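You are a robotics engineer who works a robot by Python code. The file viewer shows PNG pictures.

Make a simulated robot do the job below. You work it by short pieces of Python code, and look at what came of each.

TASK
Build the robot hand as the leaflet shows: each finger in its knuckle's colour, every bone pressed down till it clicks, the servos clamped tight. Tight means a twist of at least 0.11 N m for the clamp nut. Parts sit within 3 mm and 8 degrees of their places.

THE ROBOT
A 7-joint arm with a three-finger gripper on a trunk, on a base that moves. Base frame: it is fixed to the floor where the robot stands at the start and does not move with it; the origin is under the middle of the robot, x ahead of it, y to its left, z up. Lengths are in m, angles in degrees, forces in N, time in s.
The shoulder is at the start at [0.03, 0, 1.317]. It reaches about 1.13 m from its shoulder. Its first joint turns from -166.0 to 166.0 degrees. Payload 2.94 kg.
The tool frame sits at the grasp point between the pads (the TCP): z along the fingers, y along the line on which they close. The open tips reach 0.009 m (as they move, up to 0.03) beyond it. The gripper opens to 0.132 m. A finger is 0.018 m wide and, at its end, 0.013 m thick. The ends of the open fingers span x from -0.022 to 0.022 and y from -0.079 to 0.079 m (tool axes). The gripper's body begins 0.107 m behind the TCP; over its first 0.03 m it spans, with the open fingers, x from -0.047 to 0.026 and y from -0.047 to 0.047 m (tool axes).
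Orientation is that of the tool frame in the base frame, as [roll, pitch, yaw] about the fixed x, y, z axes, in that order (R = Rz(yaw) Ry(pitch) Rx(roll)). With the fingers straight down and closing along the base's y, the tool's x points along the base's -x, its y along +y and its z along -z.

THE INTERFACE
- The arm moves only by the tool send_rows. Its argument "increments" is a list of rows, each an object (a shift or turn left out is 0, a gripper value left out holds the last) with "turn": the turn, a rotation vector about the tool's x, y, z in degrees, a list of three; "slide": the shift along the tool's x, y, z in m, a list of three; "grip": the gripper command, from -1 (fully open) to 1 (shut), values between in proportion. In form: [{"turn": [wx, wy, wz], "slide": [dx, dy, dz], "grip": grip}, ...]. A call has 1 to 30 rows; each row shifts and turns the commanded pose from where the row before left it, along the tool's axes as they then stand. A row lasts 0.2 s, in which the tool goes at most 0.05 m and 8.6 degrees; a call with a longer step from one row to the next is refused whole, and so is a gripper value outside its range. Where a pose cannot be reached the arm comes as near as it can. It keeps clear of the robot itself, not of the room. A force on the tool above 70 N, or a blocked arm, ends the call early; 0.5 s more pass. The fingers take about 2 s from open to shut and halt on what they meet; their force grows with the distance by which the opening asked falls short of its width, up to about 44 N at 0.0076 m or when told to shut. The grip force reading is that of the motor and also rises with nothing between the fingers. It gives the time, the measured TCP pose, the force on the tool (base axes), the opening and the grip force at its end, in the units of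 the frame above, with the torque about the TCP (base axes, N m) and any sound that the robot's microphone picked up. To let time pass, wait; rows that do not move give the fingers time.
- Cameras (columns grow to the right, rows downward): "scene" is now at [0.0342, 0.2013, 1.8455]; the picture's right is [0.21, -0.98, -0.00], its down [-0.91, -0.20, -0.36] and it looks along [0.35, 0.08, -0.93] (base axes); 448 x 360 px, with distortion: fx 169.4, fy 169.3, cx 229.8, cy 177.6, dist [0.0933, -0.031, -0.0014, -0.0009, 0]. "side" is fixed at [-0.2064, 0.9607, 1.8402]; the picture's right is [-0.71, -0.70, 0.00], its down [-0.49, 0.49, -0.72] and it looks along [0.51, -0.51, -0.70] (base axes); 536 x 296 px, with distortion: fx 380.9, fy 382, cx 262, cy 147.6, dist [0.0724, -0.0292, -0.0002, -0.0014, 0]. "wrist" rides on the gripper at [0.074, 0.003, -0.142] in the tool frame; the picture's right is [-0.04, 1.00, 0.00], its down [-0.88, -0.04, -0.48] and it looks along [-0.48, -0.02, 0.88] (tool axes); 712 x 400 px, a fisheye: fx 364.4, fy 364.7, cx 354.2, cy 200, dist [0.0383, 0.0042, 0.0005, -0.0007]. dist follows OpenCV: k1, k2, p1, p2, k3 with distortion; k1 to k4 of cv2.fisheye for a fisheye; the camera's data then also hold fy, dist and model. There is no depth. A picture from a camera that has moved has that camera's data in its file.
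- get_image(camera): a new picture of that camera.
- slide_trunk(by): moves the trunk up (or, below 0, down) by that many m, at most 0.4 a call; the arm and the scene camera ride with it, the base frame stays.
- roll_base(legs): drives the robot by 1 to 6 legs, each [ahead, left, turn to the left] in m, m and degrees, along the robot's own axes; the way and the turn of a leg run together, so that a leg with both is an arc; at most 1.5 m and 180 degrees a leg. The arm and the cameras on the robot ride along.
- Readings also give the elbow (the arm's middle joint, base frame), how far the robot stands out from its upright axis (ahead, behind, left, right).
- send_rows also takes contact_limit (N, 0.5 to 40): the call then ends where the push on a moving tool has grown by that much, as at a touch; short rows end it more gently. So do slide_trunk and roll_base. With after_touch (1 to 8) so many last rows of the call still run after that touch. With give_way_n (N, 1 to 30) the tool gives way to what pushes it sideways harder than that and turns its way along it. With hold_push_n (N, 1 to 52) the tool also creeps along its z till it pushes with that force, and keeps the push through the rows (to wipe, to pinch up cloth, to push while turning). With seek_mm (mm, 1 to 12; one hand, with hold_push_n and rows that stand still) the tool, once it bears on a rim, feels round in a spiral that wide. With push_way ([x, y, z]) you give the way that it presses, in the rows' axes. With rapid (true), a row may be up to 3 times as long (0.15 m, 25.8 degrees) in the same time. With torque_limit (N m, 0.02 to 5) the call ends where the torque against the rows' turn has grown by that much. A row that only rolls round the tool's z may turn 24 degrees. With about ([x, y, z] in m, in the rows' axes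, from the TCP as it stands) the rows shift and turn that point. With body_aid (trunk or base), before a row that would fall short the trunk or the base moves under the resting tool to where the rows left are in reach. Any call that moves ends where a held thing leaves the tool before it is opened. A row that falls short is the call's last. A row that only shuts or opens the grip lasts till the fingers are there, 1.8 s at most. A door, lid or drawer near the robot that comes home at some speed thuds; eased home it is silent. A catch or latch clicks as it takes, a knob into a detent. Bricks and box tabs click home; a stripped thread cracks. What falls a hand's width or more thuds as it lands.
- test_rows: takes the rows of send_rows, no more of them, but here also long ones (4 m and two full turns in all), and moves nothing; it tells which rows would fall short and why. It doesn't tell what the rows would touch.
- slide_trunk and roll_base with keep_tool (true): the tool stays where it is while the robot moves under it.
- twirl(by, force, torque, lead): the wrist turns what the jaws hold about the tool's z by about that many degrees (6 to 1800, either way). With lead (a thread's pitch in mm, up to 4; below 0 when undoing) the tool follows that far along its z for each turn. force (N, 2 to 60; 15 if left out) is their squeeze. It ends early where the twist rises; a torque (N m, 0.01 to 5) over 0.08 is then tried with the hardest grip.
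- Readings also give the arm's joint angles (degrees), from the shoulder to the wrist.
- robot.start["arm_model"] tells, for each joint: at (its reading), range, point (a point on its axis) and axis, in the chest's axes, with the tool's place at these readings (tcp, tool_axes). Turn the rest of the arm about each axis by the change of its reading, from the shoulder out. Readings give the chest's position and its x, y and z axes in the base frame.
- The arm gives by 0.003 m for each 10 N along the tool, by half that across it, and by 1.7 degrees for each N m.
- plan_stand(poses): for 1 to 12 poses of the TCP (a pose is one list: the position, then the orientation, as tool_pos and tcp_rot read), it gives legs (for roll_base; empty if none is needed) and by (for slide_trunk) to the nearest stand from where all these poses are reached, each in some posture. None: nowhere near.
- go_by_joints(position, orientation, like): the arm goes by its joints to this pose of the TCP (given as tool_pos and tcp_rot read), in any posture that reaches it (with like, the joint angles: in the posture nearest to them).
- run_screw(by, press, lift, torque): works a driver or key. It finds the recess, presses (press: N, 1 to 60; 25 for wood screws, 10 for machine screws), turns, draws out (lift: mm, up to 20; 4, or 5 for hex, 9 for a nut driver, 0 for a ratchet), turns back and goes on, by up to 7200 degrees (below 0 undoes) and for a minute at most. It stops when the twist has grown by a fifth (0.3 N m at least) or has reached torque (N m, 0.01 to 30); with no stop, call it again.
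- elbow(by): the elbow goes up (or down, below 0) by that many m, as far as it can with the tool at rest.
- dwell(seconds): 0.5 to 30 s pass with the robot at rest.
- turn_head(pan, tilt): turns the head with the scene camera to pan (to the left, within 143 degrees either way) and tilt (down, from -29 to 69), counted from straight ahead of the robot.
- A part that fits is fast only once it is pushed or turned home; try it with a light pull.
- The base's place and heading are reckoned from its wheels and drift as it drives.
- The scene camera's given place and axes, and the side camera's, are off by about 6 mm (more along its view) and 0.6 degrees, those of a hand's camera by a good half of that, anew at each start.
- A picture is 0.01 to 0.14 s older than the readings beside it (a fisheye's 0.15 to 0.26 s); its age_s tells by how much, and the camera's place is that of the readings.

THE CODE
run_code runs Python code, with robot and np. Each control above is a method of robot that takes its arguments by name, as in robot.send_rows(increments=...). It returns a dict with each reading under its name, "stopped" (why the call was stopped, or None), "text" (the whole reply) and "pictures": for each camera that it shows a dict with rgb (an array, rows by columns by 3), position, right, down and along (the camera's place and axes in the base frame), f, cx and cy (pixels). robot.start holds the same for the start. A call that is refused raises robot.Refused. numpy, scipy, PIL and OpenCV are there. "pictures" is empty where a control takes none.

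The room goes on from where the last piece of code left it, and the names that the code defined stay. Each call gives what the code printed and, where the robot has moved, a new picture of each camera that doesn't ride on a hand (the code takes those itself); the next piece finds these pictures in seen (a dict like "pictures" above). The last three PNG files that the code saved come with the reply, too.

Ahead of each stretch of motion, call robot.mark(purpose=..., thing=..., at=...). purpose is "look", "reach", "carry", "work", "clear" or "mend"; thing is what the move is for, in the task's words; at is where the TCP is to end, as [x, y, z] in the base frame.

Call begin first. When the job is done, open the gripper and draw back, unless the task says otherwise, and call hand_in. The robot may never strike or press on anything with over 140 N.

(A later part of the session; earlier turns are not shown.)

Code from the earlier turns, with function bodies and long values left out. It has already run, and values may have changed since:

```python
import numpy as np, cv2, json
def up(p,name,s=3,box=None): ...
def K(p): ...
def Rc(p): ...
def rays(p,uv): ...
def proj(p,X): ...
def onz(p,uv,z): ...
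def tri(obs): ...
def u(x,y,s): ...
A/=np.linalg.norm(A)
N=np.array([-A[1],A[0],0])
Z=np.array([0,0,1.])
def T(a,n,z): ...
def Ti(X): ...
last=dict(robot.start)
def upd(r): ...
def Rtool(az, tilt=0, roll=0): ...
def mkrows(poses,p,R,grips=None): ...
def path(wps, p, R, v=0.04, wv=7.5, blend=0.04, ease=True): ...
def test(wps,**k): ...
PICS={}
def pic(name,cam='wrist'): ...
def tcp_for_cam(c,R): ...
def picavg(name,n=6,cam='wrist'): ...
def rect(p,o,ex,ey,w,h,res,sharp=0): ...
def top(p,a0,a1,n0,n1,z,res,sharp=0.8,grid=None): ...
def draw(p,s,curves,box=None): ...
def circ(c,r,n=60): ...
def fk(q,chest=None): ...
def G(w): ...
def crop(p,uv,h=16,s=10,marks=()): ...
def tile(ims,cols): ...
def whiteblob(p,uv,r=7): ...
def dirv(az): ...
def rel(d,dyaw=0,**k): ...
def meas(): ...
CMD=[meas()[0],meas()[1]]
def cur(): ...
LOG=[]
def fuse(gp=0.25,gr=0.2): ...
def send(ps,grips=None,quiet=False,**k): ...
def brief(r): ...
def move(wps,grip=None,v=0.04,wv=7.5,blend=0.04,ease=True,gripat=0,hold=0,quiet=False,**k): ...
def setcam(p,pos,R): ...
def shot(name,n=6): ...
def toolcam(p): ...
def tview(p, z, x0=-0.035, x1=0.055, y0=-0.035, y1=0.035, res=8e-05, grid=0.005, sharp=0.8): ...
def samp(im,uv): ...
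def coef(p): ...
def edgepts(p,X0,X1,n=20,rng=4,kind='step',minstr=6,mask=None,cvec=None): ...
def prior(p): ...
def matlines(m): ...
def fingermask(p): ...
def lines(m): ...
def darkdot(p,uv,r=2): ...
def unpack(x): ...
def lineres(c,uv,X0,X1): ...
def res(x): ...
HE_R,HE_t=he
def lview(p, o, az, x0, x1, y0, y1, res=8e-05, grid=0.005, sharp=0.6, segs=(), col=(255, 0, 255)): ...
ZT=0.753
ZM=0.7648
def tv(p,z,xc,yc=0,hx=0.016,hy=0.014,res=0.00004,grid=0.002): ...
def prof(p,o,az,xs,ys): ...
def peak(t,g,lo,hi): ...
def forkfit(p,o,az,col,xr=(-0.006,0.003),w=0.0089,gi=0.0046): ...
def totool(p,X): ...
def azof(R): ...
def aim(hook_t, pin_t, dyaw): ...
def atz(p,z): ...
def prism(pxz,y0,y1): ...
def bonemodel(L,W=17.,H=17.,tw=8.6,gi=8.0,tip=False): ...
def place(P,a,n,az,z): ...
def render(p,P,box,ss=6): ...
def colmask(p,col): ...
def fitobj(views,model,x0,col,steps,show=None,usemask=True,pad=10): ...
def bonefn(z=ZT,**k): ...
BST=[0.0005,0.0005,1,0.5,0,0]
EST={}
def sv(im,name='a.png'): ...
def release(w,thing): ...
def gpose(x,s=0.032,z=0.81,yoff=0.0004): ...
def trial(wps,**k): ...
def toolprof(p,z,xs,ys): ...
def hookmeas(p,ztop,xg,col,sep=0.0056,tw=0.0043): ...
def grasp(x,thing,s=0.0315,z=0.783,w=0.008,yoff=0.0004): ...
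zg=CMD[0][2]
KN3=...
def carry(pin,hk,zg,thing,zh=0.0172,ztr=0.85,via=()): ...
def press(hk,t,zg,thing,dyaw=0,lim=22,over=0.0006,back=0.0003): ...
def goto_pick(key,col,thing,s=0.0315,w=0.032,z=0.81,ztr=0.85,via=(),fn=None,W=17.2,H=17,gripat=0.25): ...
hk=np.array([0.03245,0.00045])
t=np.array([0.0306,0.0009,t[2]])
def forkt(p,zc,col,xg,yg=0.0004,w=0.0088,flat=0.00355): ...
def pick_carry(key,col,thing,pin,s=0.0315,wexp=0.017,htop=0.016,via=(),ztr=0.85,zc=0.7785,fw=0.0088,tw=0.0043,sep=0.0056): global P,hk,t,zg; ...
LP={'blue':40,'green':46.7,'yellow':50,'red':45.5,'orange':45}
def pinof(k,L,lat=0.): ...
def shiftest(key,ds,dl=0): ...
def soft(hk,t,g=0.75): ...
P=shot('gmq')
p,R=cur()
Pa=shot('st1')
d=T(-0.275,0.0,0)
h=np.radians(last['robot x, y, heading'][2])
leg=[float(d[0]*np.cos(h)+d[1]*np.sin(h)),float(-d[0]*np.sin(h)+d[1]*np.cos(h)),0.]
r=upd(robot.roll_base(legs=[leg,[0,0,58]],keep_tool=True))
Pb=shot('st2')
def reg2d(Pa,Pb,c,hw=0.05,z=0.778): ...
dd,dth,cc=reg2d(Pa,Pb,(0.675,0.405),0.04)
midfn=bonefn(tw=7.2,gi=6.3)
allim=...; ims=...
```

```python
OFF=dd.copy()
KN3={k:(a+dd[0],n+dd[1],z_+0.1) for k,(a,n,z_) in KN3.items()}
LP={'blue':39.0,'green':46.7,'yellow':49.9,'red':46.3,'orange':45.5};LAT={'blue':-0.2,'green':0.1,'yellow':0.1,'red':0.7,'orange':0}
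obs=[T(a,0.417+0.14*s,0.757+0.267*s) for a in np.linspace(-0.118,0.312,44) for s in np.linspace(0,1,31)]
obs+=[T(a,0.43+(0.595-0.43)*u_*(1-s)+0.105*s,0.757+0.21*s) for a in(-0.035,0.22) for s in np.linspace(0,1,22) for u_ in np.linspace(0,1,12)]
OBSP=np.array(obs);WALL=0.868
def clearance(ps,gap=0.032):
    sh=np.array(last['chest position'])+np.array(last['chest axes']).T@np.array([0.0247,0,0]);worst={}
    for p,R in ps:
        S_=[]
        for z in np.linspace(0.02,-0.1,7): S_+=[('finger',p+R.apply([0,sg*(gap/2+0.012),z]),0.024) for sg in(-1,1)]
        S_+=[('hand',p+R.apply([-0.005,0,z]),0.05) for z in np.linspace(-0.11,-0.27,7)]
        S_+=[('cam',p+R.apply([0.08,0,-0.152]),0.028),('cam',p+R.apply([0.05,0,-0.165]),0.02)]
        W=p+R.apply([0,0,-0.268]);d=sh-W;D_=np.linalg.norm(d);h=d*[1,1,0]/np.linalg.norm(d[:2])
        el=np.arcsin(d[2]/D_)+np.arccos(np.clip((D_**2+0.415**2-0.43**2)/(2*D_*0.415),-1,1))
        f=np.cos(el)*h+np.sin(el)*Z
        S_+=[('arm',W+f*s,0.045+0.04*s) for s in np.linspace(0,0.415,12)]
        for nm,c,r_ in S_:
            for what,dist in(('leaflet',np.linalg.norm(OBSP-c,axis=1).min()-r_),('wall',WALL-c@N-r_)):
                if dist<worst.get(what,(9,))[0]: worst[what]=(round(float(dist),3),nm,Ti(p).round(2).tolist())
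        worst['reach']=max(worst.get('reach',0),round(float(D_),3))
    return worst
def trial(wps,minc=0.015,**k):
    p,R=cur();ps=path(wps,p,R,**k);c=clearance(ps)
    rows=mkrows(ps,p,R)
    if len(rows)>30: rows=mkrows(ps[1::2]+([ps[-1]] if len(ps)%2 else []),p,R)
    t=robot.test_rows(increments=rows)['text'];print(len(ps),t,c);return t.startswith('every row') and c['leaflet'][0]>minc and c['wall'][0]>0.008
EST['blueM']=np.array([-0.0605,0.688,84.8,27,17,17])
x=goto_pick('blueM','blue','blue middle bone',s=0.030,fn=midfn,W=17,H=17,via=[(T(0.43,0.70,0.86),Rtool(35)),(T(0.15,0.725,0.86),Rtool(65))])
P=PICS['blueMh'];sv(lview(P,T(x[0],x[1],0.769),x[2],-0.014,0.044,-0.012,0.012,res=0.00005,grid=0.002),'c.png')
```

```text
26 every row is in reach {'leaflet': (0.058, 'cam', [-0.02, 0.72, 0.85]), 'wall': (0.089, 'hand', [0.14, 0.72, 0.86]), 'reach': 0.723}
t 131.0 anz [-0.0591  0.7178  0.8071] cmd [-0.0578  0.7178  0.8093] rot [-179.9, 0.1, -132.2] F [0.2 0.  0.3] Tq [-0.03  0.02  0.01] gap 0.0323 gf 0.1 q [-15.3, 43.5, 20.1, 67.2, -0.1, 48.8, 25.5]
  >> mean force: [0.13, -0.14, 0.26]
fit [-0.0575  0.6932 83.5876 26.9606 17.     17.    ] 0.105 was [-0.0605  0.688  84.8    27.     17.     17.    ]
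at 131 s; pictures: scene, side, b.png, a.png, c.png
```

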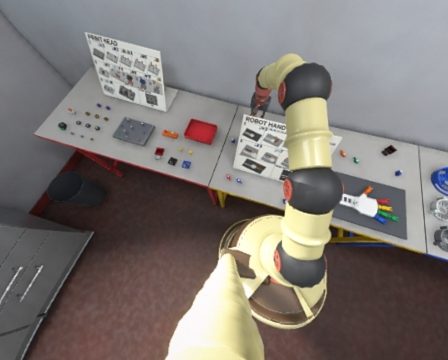

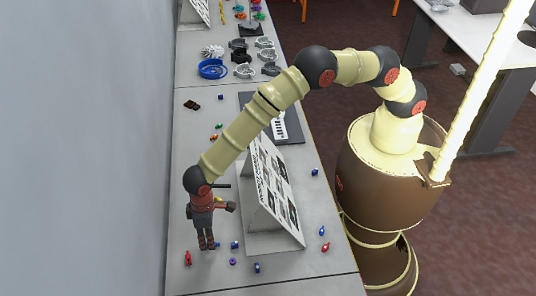

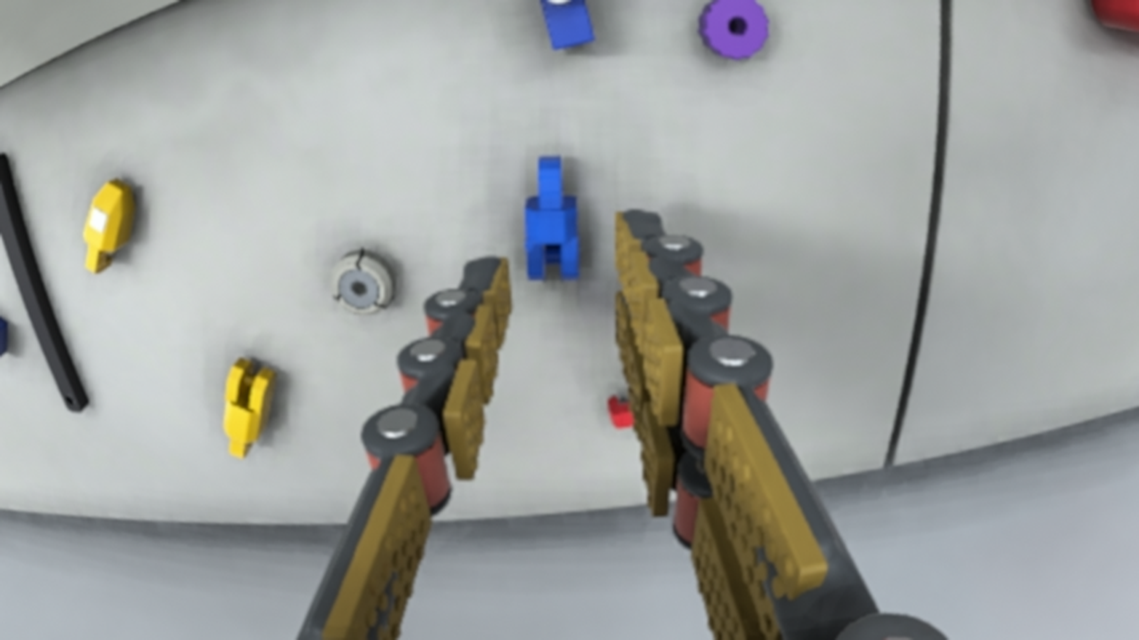

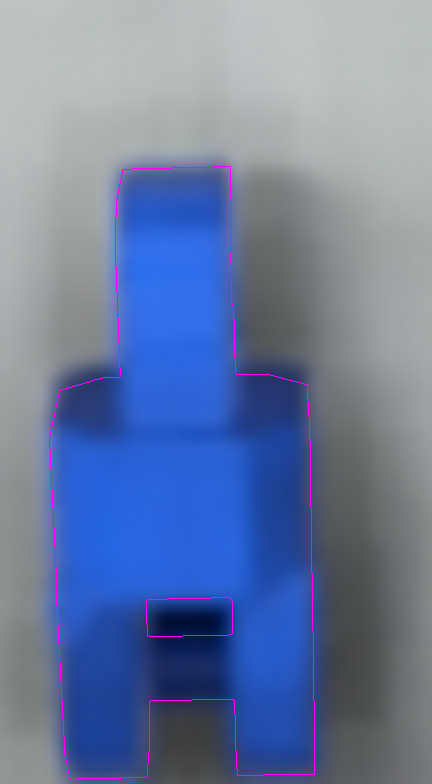

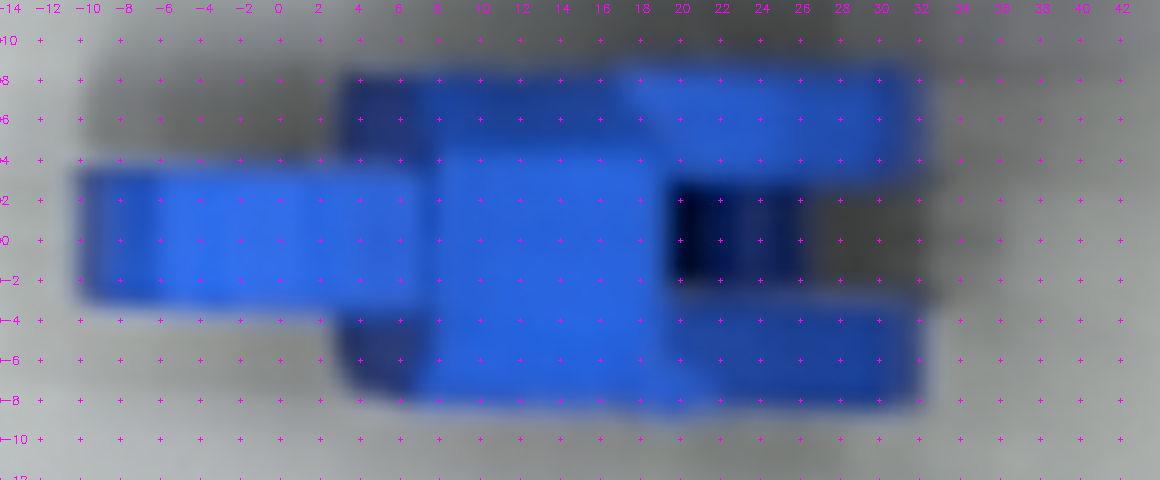

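```python
shiftest('blueM',-0.0009)
pick_carry('blueM','blue','blue middle bone',pinof('blue',LP['blue'],LAT['blue']),s=0.030,tw=0.0036,fw=0.0086,zc=0.779,via=[(T(0.15,0.725,0.86),Rtool(62)),(T(0.43,0.70,0.86),Rtool(28))])
```

```text
t 133.6 anz [-0.0553  0.7228  0.7823] cmd [-0.0542  0.7222  0.7828] rot [-179.6, 0.1, -133.5] F [ 0.8 -0.1  0.2] Tq [-0.03  0.02  0.  ] gap 0.0167 gf 31.6 q [-14.9, 46.0, 20.4, 65.7, -0.3, 47.7, 26.5]
  >> mean force: [-0.19, -0.03, -0.13]
hook x 30.47 (lines 27.72 33.22) y 0.22 (w 7.34)
27 every row is in reach {'leaflet': (0.062, 'cam', [-0.01, 0.72, 0.85]), 'wall': (0.089, 'hand', [0.11, 0.72, 0.86]), 'reach': 0.721}
t 140.3 anz [0.6826 0.3339 0.8117] cmd [0.6845 0.3343 0.8118] rot [-179.8, 0.0, 122.3] F [-0.1 -1.1 -0.2] Tq [ 0.02 -0.03  0.  ] gap 0.0167 gf 31.8 q [64.2, 23.4, 31.3, 89.9, -0.3, 35.3, 51.6]
  >> mean force: [0.22, 0.24, 0.06]
hook x 30.42 (lines 27.60 33.23) y 0.09 (w 7.47)
fork y 0.81 (w 17.46) flats 26.63 27.12 both 26.76
hook [0.0304 0.0002] pin [0.0303 0.0008 0.0328]
at 140 s; pictures: scene, side, a.png, b.png
```

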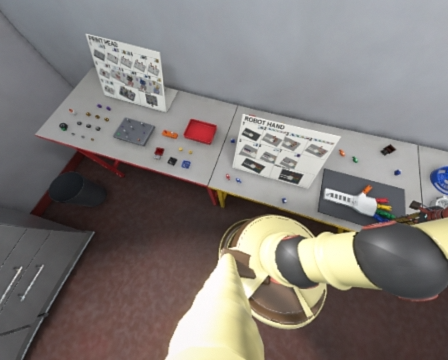

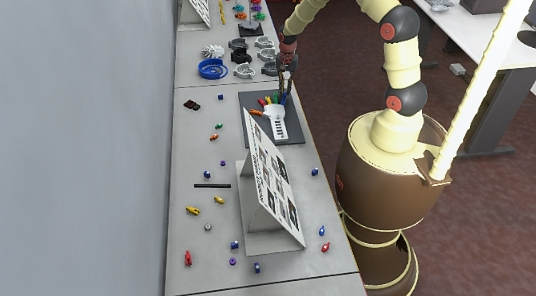

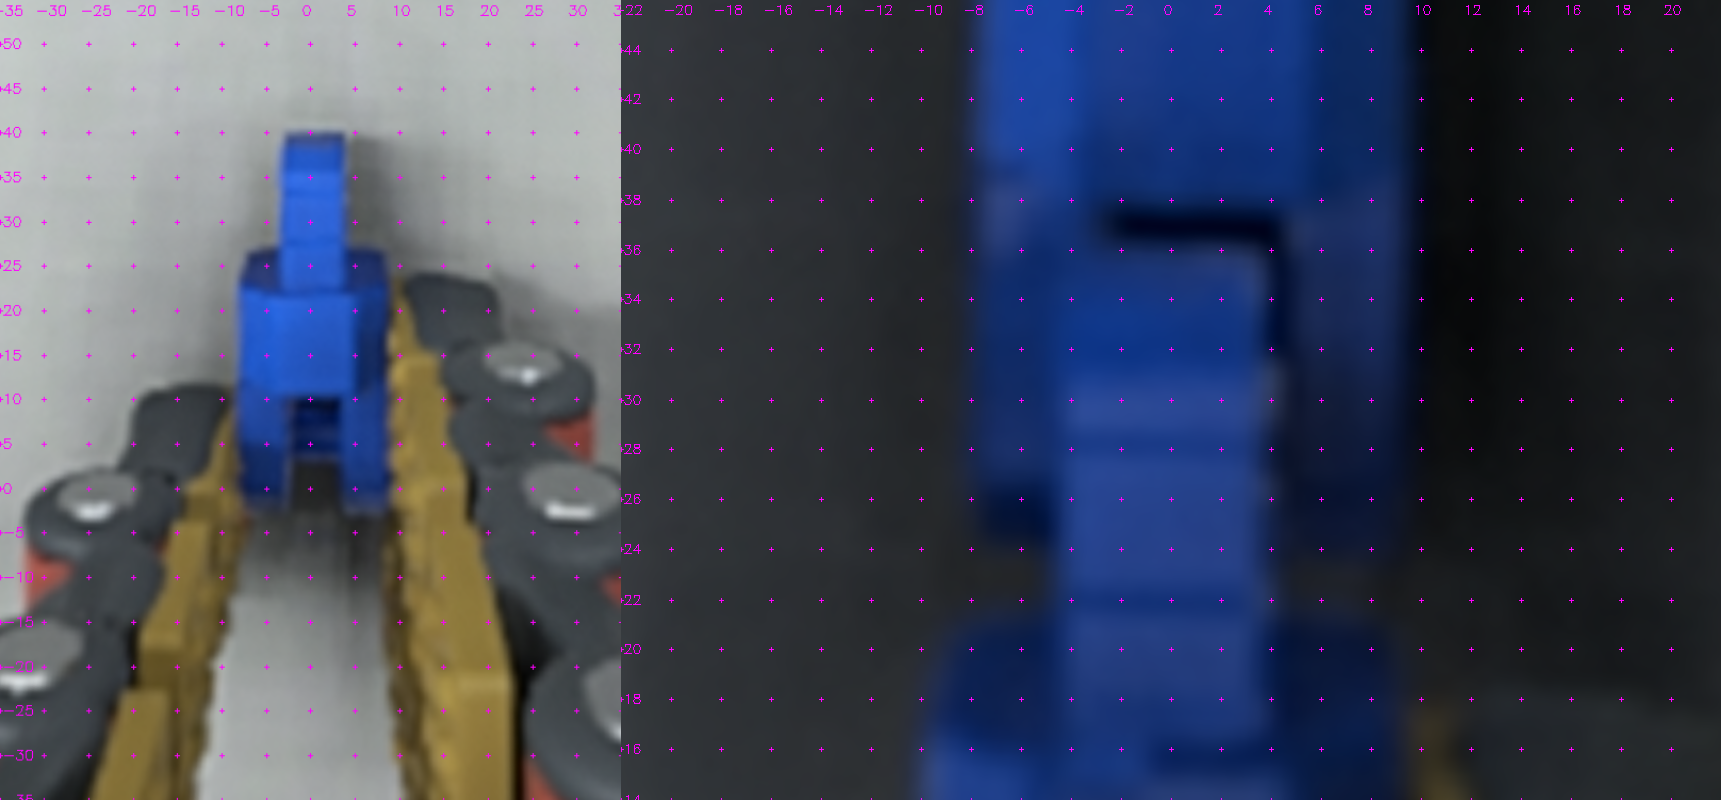

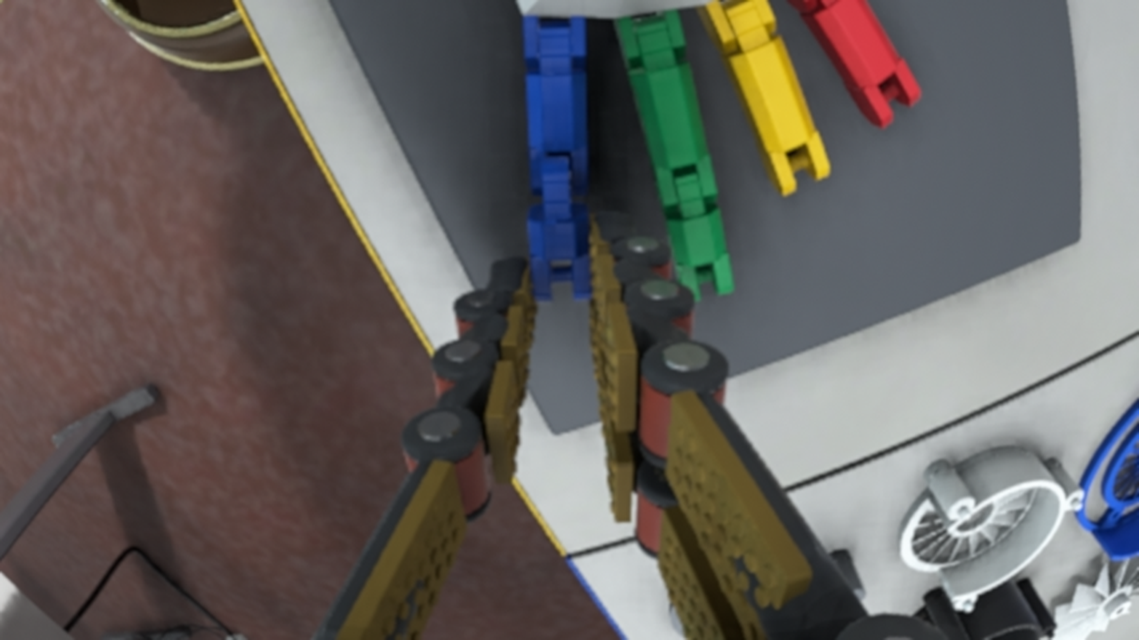

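```python
r=press(hk,soft(hk,t,0.6),zg,'blue middle bone',back=0)
P=shot('bmq');sv(tview(P,zg-ZT-0.016,res=0.00012),'c.png')
p_,R_=PICS['leaf1']['tcp']
def sph(c,r_,cam):
    d=c-cam['position'];d/=np.linalg.norm(d);e1=np.cross(d,Z);e1/=np.linalg.norm(e1);e2=np.cross(d,e1);t_=np.linspace(0,2*np.pi,40)[:,None];return c+r_*(np.cos(t_)*e1+np.sin(t_)*e2)
D=PICS['side1']
cs=[(sph(p_+R_.apply([0.08,0,-0.152]),0.028,D),(255,0,255)),([p_+R_.apply(HE_t)],(0,255,0)),(sph(p_+R_.apply([-0.005,0,-0.12]),0.05,D),(0,255,255)),(sph(p_+R_.apply([-0.0,0,-0.268]),0.05,D),(0,255,255)),([p_],(255,0,0))]
sv(draw(D,8,cs,(270,50,350,180)),'a.png')
x,e,ims=fitobj([PICS['blueMh'],PICS['blueMg']],midfn,np.r_[EST['yellowM'][:4],17,17],'yellow',BST);print(x,e);EST['yellowM']=x
print(Ti(onz(PICS['blueMh'],[u(300,524,1.6),u(300,563,1.6),u(560,520,1.6),u(560,556,1.6)],ZT)))
```

```text
t 142.4 anz [0.6851 0.3343 0.7935] cmd [0.6847 0.3346 0.794 ] rot [-179.9, -0.1, 122.0] F [1.8 2.5 1.3] Tq [ 0.06  0.12 -0.01] gap 0.0167 gf 31.8 q [64.4, 25.1, 31.9, 89.0, 0.1, 33.8, 51.4]
  >> mean force: [3.01, 0.79, 1.5]
  >> heard: snap
[  0.1014   0.7866 236.8638  36.3802  17.      17.    ] 0.07828149060281497
[[ 0.1026  0.8538  0.753 ]
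 [ 0.1183  0.8873  0.753 ]
 [-0.0374  0.8598  0.753 ]
 [-0.0335  0.8881  0.753 ]]
at 142 s; pictures: scene, side, c.png, a.png
```

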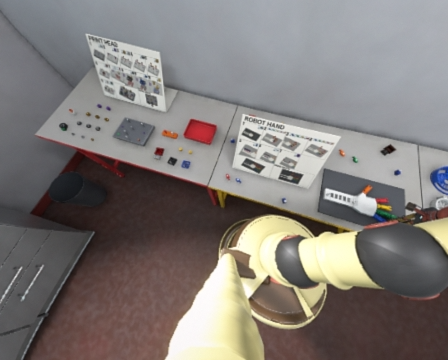

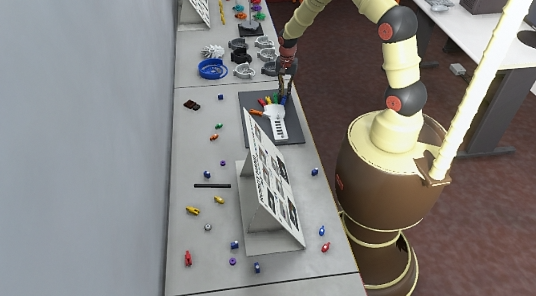

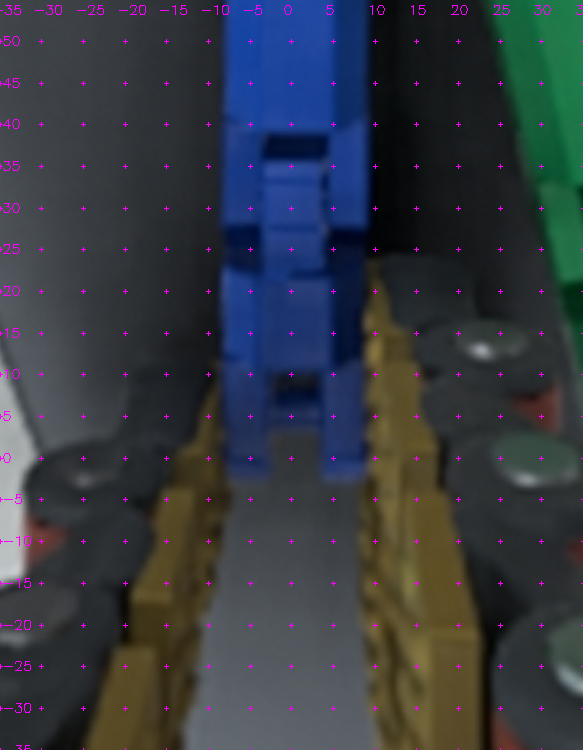

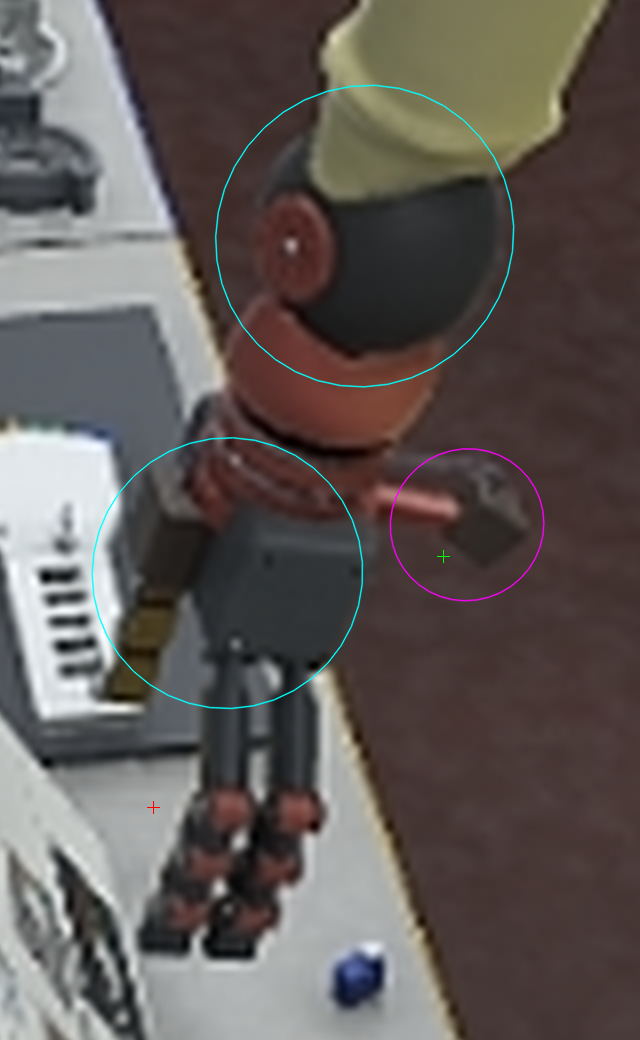

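```python
WALL=0.874
def plan(wps):
    p,R=cur()
    for v,wv in((0.04,7.5),(0.046,8.3),(0.046,9.5),(0.048,11),(0.05,12.5),(0.055,14)):
        ps=path(wps,p,R,v,wv)
        if len(ps)<=28: break
    ps=ps+[ps[-1]]*2;rows=mkrows(ps,p,R)
    rapid=max(np.linalg.norm(q['slide']) for q in rows)>0.0499 or max(np.linalg.norm(q['turn']) for q in rows)>8.55
    return ps,rows,rapid
def go(wps,grip=None,gripat=0.25,minc=0.015,mark=None,dry=False):
    ps,rows,rapid=plan(wps);c=clearance(ps);t_=robot.test_rows(increments=rows)['text'];print(len(ps),'rapid' if rapid else '',t_,c)
    if dry: return
    if not(t_.startswith('every row') and c['leaflet'][0]>minc and c['wall'][0]>0.008): raise Exception('path not clear')
    if mark: robot.mark(**mark)
    g=[None]*len(ps)
    if grip is not None: g[int(gripat*len(ps))]=grip
    return send(ps,g,**({'rapid':True} if rapid else {}))
def carry(pin,hk,zg,thing,zh=0.0172,ztr=0.85,via=()):
    R2=Rtool(pin[2]);zf=ZM+zg-ZT;p2=T(pin[0],pin[1],zf+zh)-R2.apply([hk[0],hk[1],0]);p,R=cur()
    return go([(atz(p,ztr),R)]+list(via)+[(atz(p2,ztr),R2),(p2,R2)],mark=dict(purpose='carry',thing=thing,at=atz(p2,zf).tolist()))
def goto_pick(key,col,thing,s=0.0315,w=0.032,z=0.81,ztr=0.85,via=(),fn=None,W=17.,H=17,gripat=0.2):
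    p1,R1=gpose(EST[key],s,z);p,R=cur()
    r=go([(atz(p,ztr),R)]+list(via)+[(atz(p1,ztr),R1),(p1,R1)],grip=G(w),gripat=gripat,mark=dict(purpose='reach',thing=thing,at=atz(p1,0.783).tolist()))
    P=shot(key+'h');up(P,'b.png',1.6)
    if r['stopped']: return None
    x,e,ims=fitobj([P],fn or bonefn(),np.r_[EST[key][:4],W,H],col,BST);print('fit',x,round(e,3),'was',EST[key]);EST[key]=x
    i2=lview(P,T(x[0],x[1],0.769),x[2],-0.014,0.044,-0.012,0.012,res=0.00005,grid=0.002);sv(tile([cv2.resize(ims[0],(int(ims[0].shape[1]*480/ims[0].shape[0]),480)),i2],1));return x
r=release(0.024,'blue middle bone')
x=goto_pick('yellowM','yellow','yellow middle bone',s=0.0305,fn=midfn,via=[(T(0.44,0.70,0.86),Rtool(120))])
```

```text
29 rapid every row is in reach {'leaflet': (0.104, 'arm', [0.08, 0.76, 0.81]), 'wall': (0.018, 'cam', [0.08, 0.76, 0.81]), 'reach': 0.73}
t 150.1 anz [0.0858 0.7612 0.8112] cmd [0.0848 0.7613 0.8103] rot [179.9, -0.2, 19.8] F [-0.  -0.1  0.3] Tq [-0.01  0.02  0.  ] gap 0.032 gf 0.0 q [-3.4, 44.2, 19.7, 65.9, -0.2, 49.8, -138.5]
  >> mean force: [-0.03, 0.09, 0.01]
fit [  0.098    0.7821 238.118   33.935   17.      17.    ] 0.083 was [  0.1014   0.7866 236.8638  36.3802  17.      17.    ]
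at 150 s; pictures: scene, side, b.png, a.png
```

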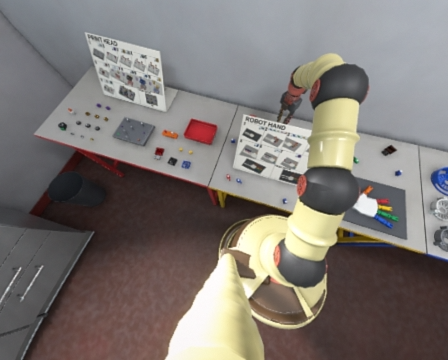

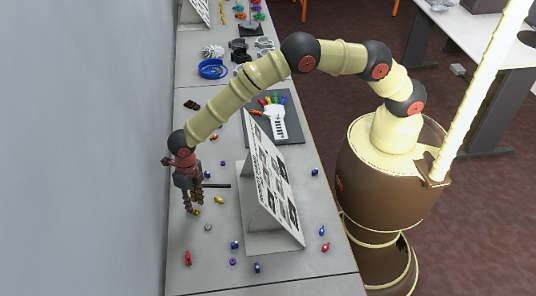

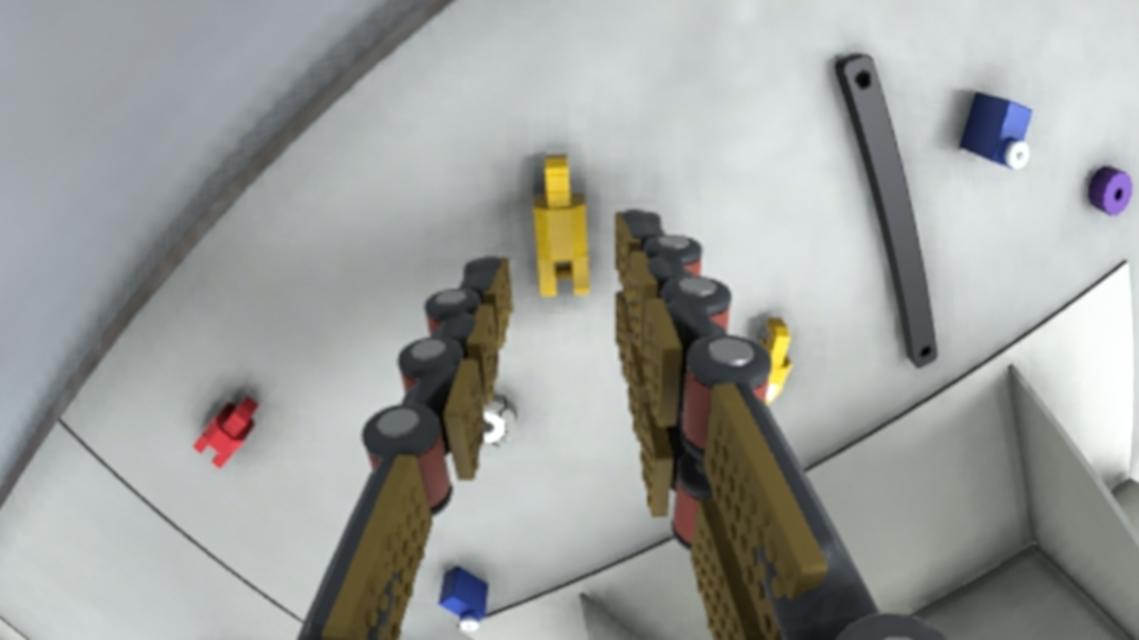

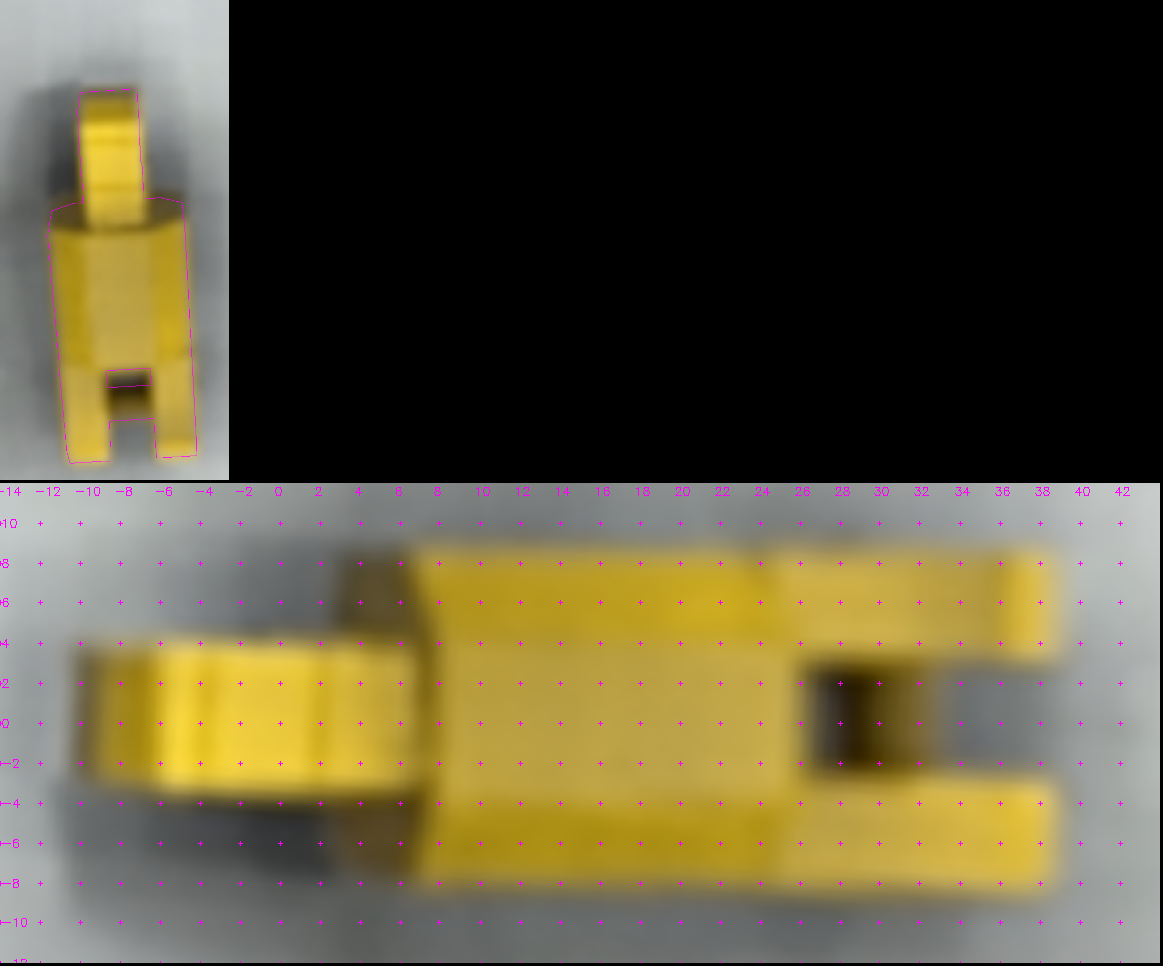

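```python
shiftest('yellowM',-0.0009,0.0002)
x,e,ims=fitobj([PICS['yellowMh']],midfn,np.r_[EST['redM'][:4],17,17],'red',BST);print(x,e);EST['redM']=x
pick_carry('yellowM','yellow','yellow middle bone',pinof('yellow',LP['yellow'],LAT['yellow']),s=0.0305,tw=0.0036,fw=0.0086,zc=0.779,via=[(T(0.44,0.70,0.86),Rtool(120))])
```

```text
[ -0.0783   0.7837 186.5316  29.5501  17.      17.    ] 0.0576077129078459
t 152.6 anz [0.0814 0.7565 0.7835] cmd [0.082  0.7569 0.7831] rot [179.7, -0.1, 20.7] F [-0.1 -0.3  0.7] Tq [0.02 0.02 0.01] gap 0.0172 gf 36.1 q [-3.7, 45.8, 20.6, 65.6, -0.4, 47.7, -139.0]
  >> mean force: [0.09, -0.08, 0.0]
hook x 30.26 (lines 27.43 33.10) y 0.67 (w 7.39)
30 rapid every row is in reach {'leaflet': (0.102, 'arm', [0.08, 0.76, 0.81]), 'wall': (0.021, 'cam', [0.08, 0.76, 0.81]), 'reach': 0.722}
t 159.3 anz [0.7136 0.4221 0.8144] cmd [0.7128 0.4207 0.8127] rot [-179.9, -0.1, 148.5] F [-0.4  0.3  0.4] Tq [ 0.01 -0.    0.04] gap 0.0172 gf 35.9 q [59.1, 32.4, 26.6, 78.6, 0.1, 42.2, 30.3]
  >> mean force: [-0.03, 0.16, -0.38]
hook x 30.31 (lines 27.51 33.11) y 0.67 (w 7.55)
fork y 0.57 (w 17.32) flats 27.71 27.56 both 27.66
hook [0.0303 0.0007] pin [0.0312 0.0006 0.0337]
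at 159 s; pictures: scene, side, a.png, b.png
```

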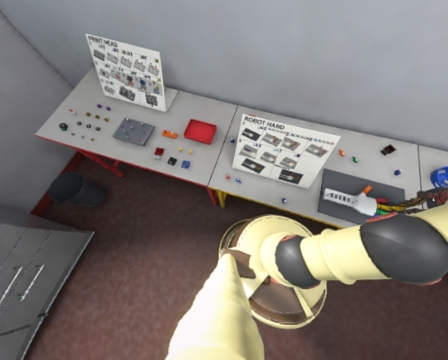

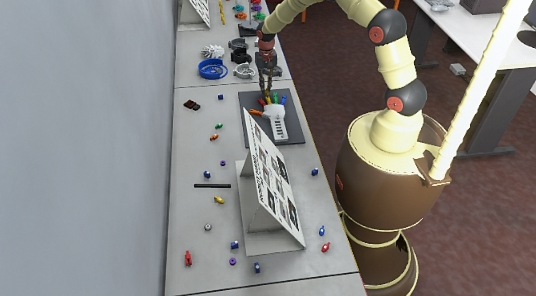

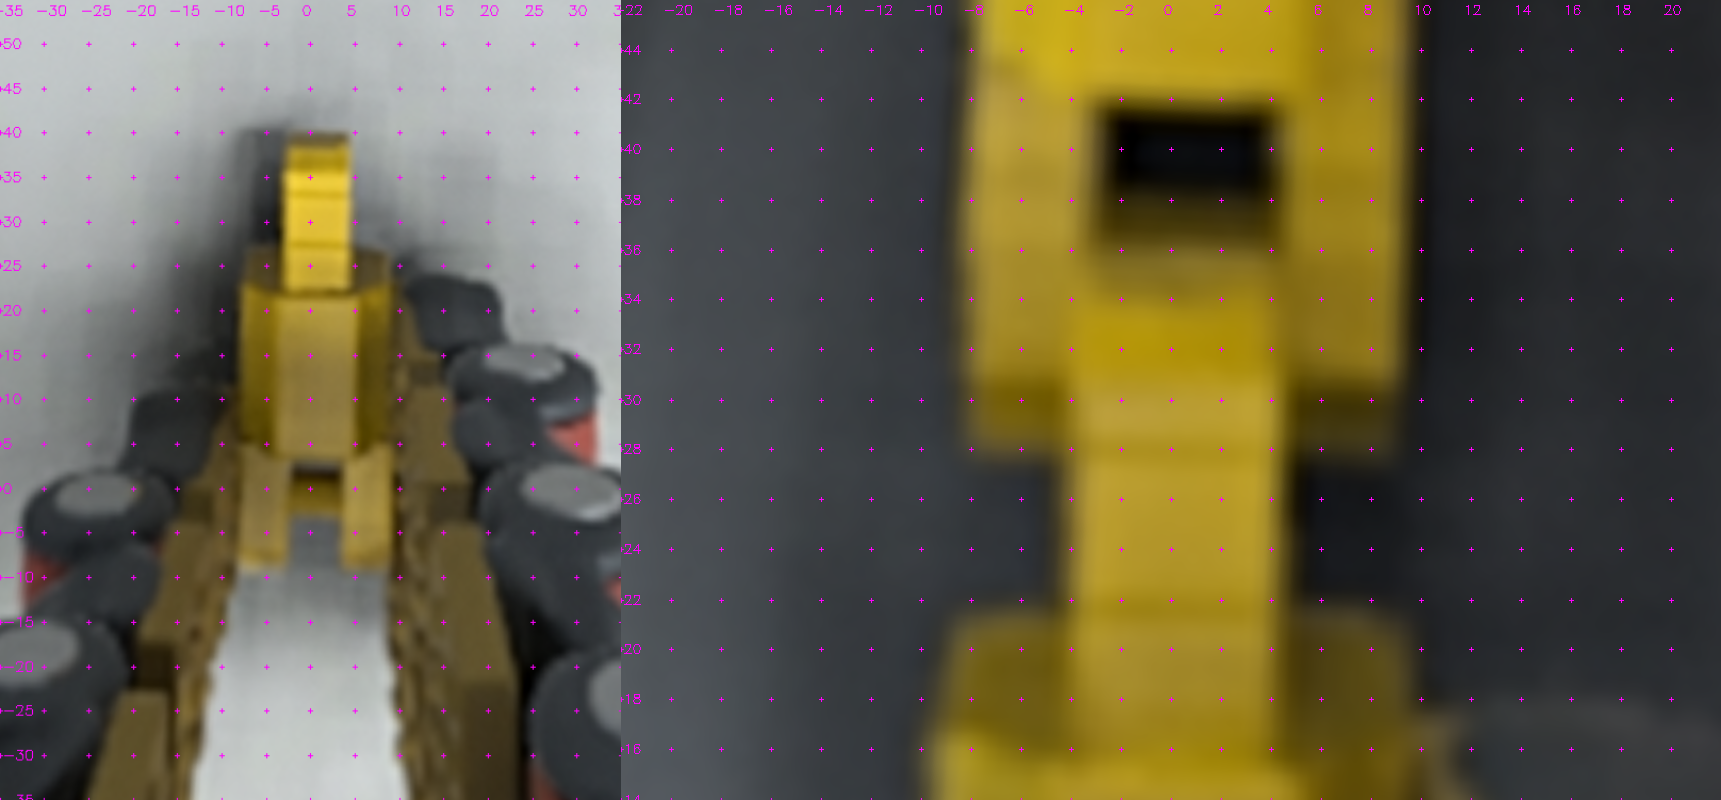

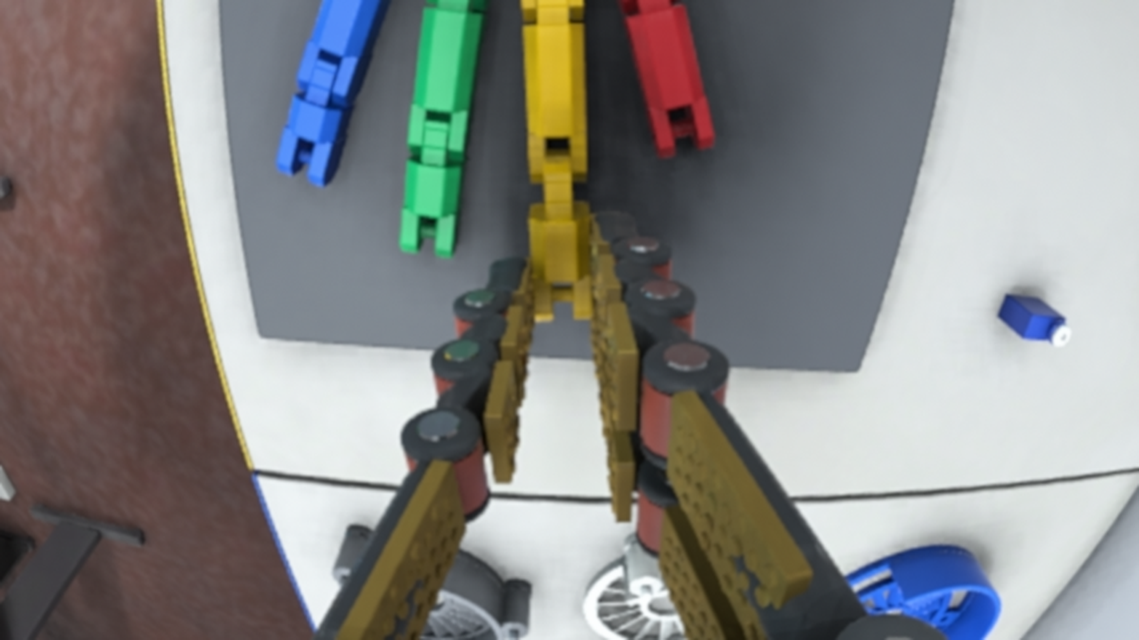

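```python
for v in('st2','blueMk','yellowMk'):
    print(v,reg2d(PICS['st1'],PICS[v],(0.675,0.45),0.025), 'meas-cmd',(Ti(PICS[v]['meas'][0]-PICS[v]['tcp'][0])*1e3).round(1),(Ti(PICS[v]['raw']['position']-PICS[v]['position'])*1e3).round(1),PICS[v]['base'])
P2=shot('yellowMk2');print(np.abs(P2['rgbf']/P2['rgbf'].mean()-P['rgbf']/P['rgbf'].mean()).mean())
sv(tile([top(PICS[v],0.62,0.78,0.30,0.56,0.779,0.0003,grid=0.02) for v in('st2','blueMk','yellowMk')],3))
for l in LOG[-8:]: print(l)
```

```text
st2 (array([ 0.0048, -0.0024]), np.float32(-0.08018772), 0.994052830372379) meas-cmd [0. 0. 0.] [-1.3 -0.4  2.7] [0.1655, -0.1072, 57.9]
blueMk (array([ 0.0052, -0.0018]), np.float32(0.28918463), 0.8354582902269414) meas-cmd [-1.9 -0.4 -0.1] [-2.8  0.9  2.5] [0.1655, -0.1073, 57.9]
yellowMk (array([ 0.0014, -0.0024]), np.float32(-0.47652626), 0.8155217481591341) meas-cmd [0.7 1.4 1.7] [ 0.7 -0.3  2.3] [0.1655, -0.1073, 57.9]
0.0030773925
(131.0, array([-1.7012, -0.0483, -2.9   ]), array([ 0.0068, -0.1413,  0.076 ]), [0.2, -0.1, 0.3])
(133.6, array([-1.4487,  0.742 , -0.7   ]), array([-0.2028, -0.359 , -0.0118]), [0.6, -0.6, 0.2])
(140.3, array([-2.5501, -0.5515, -0.125 ]), array([-0.1066,  0.1692,  0.1761]), [-0.7, -0.8, -0.2])
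(142.4, array([ 0.4717, -0.2725, -0.525 ]), array([ 0.0316,  0.1378, -0.159 ]), [2.9, 0.9, 1.3])
(143.4, array([-1.6489, -0.1201, -1.125 ]), array([ 0.0632,  0.2757, -0.1588]), [1.0, 0.8, -0.4])
(150.1, array([ 1.3857, -0.0786,  1.2   ]), array([-0.0264, -0.222 ,  0.0122]), [-0.1, -0.1, 0.3])
(152.6, array([-0.8429, -0.5617,  0.5   ]), array([-0.2447, -0.2003, -0.3421]), [-0.3, -0.2, 0.7])
(159.3, array([0.9547, 1.8526, 2.275 ]), array([-0.0327,  0.1376,  0.2762]), [-0.1, 0.5, 0.4])
at 159 s; pictures: a.png
```

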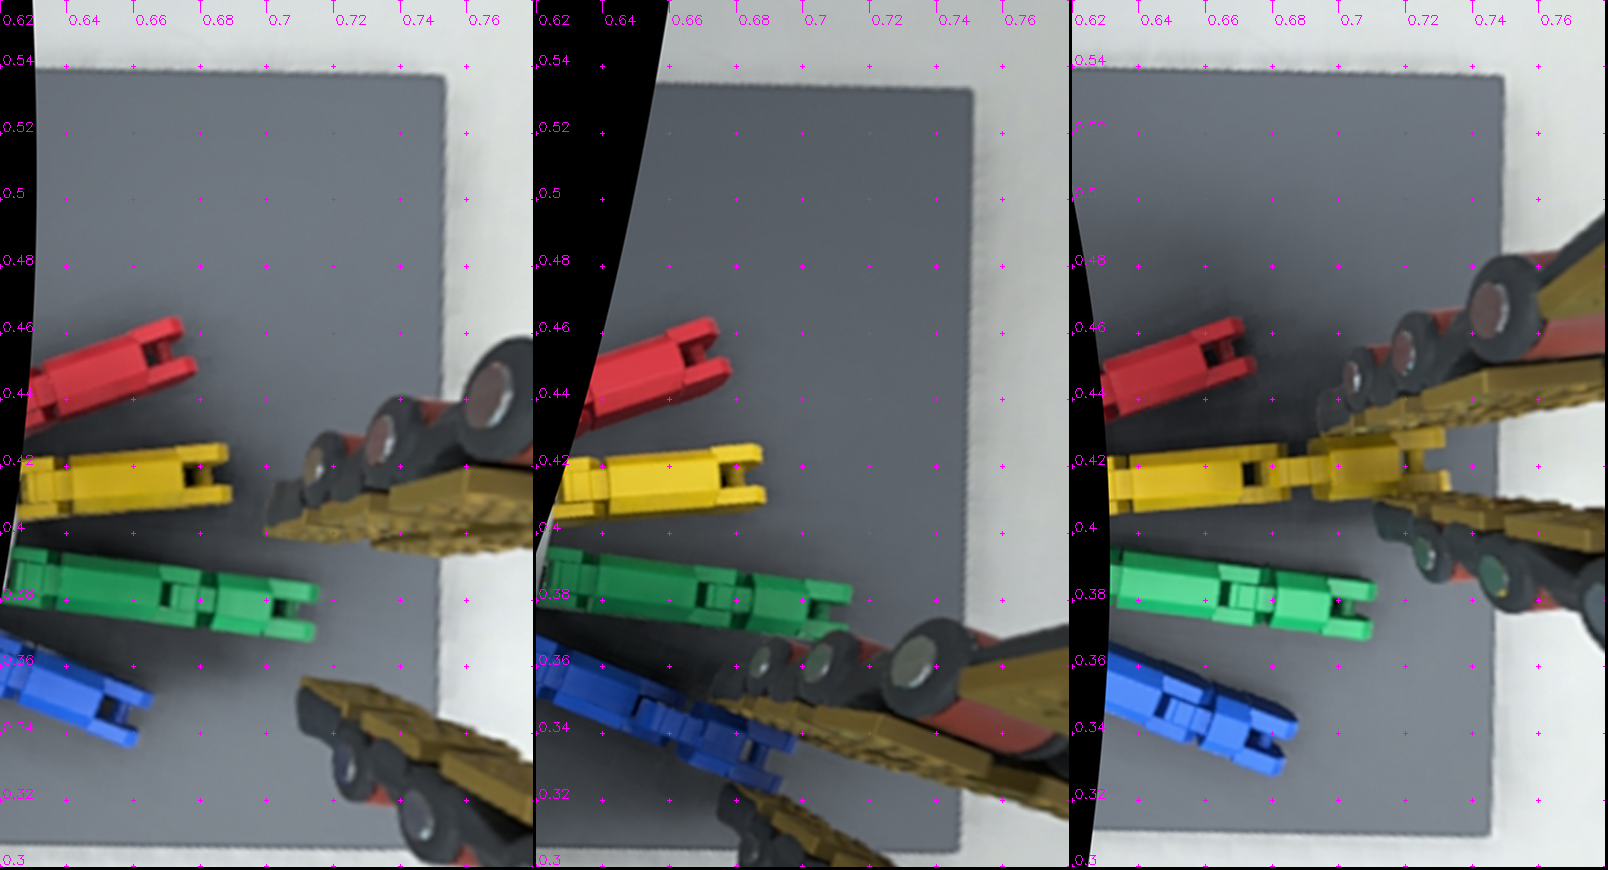

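```python
t=np.array([0.0338,0.0006,t[2]])
KN3={k:(a-0.002,n+0.0003,z_) for k,(a,n,z_) in KN3.items()};OFF=OFF+[-0.002,0.0003]
r=press(hk,t,zg,'yellow middle bone',back=0,dyaw=-0.3)
P=shot('ymq');sv(tview(P,zg-ZT-0.016,res=0.00012),'c.png')
if 'snap' in r['text'] and not r['stopped']:
    r=release(0.024,'yellow middle bone')
    x=goto_pick('redM','red','red middle bone',s=0.0305,fn=midfn,via=[(T(0.44,0.70,0.86),Rtool(70)),(T(0.15,0.75,0.86),Rtool(135))])
```

```text
t 161.6 anz [0.7106 0.421  0.7941] cmd [0.7094 0.4202 0.7943] rot [179.9, 0.3, 148.1] F [ 6.2 -0.9  1.3] Tq [-0.02 -0.07  0.08] gap 0.0172 gf 36.5 q [59.0, 33.3, 27.5, 78.7, 0.0, 39.9, 30.8]
  >> mean force: [2.16, -2.39, 2.28]
  >> heard: snap
28  every row is in reach {'leaflet': (0.059, 'cam', [0.33, 0.72, 0.86]), 'wall': (0.042, 'finger', [-0.11, 0.78, 0.81]), 'reach': 0.8}
t 169.7 anz [-0.107   0.7806  0.8103] cmd [-0.1082  0.7806  0.8101] rot [180.0, 0.0, -30.6] F [ 0.6 -0.3 -0.2] Tq [ 0.01 -0.01  0.  ] gap 0.0318 gf 0.1 q [-16.9, 56.2, 14.4, 49.1, 0.1, 59.9, -74.6]
  >> mean force: [0.01, -0.06, -0.03]
fit [ -0.0752   0.782  186.397   31.0416  17.      17.    ] 0.109 was [ -0.0783   0.7837 186.5316  29.5501  17.      17.    ]
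at 170 s; pictures: scene, side, c.png, b.png, a.png
```

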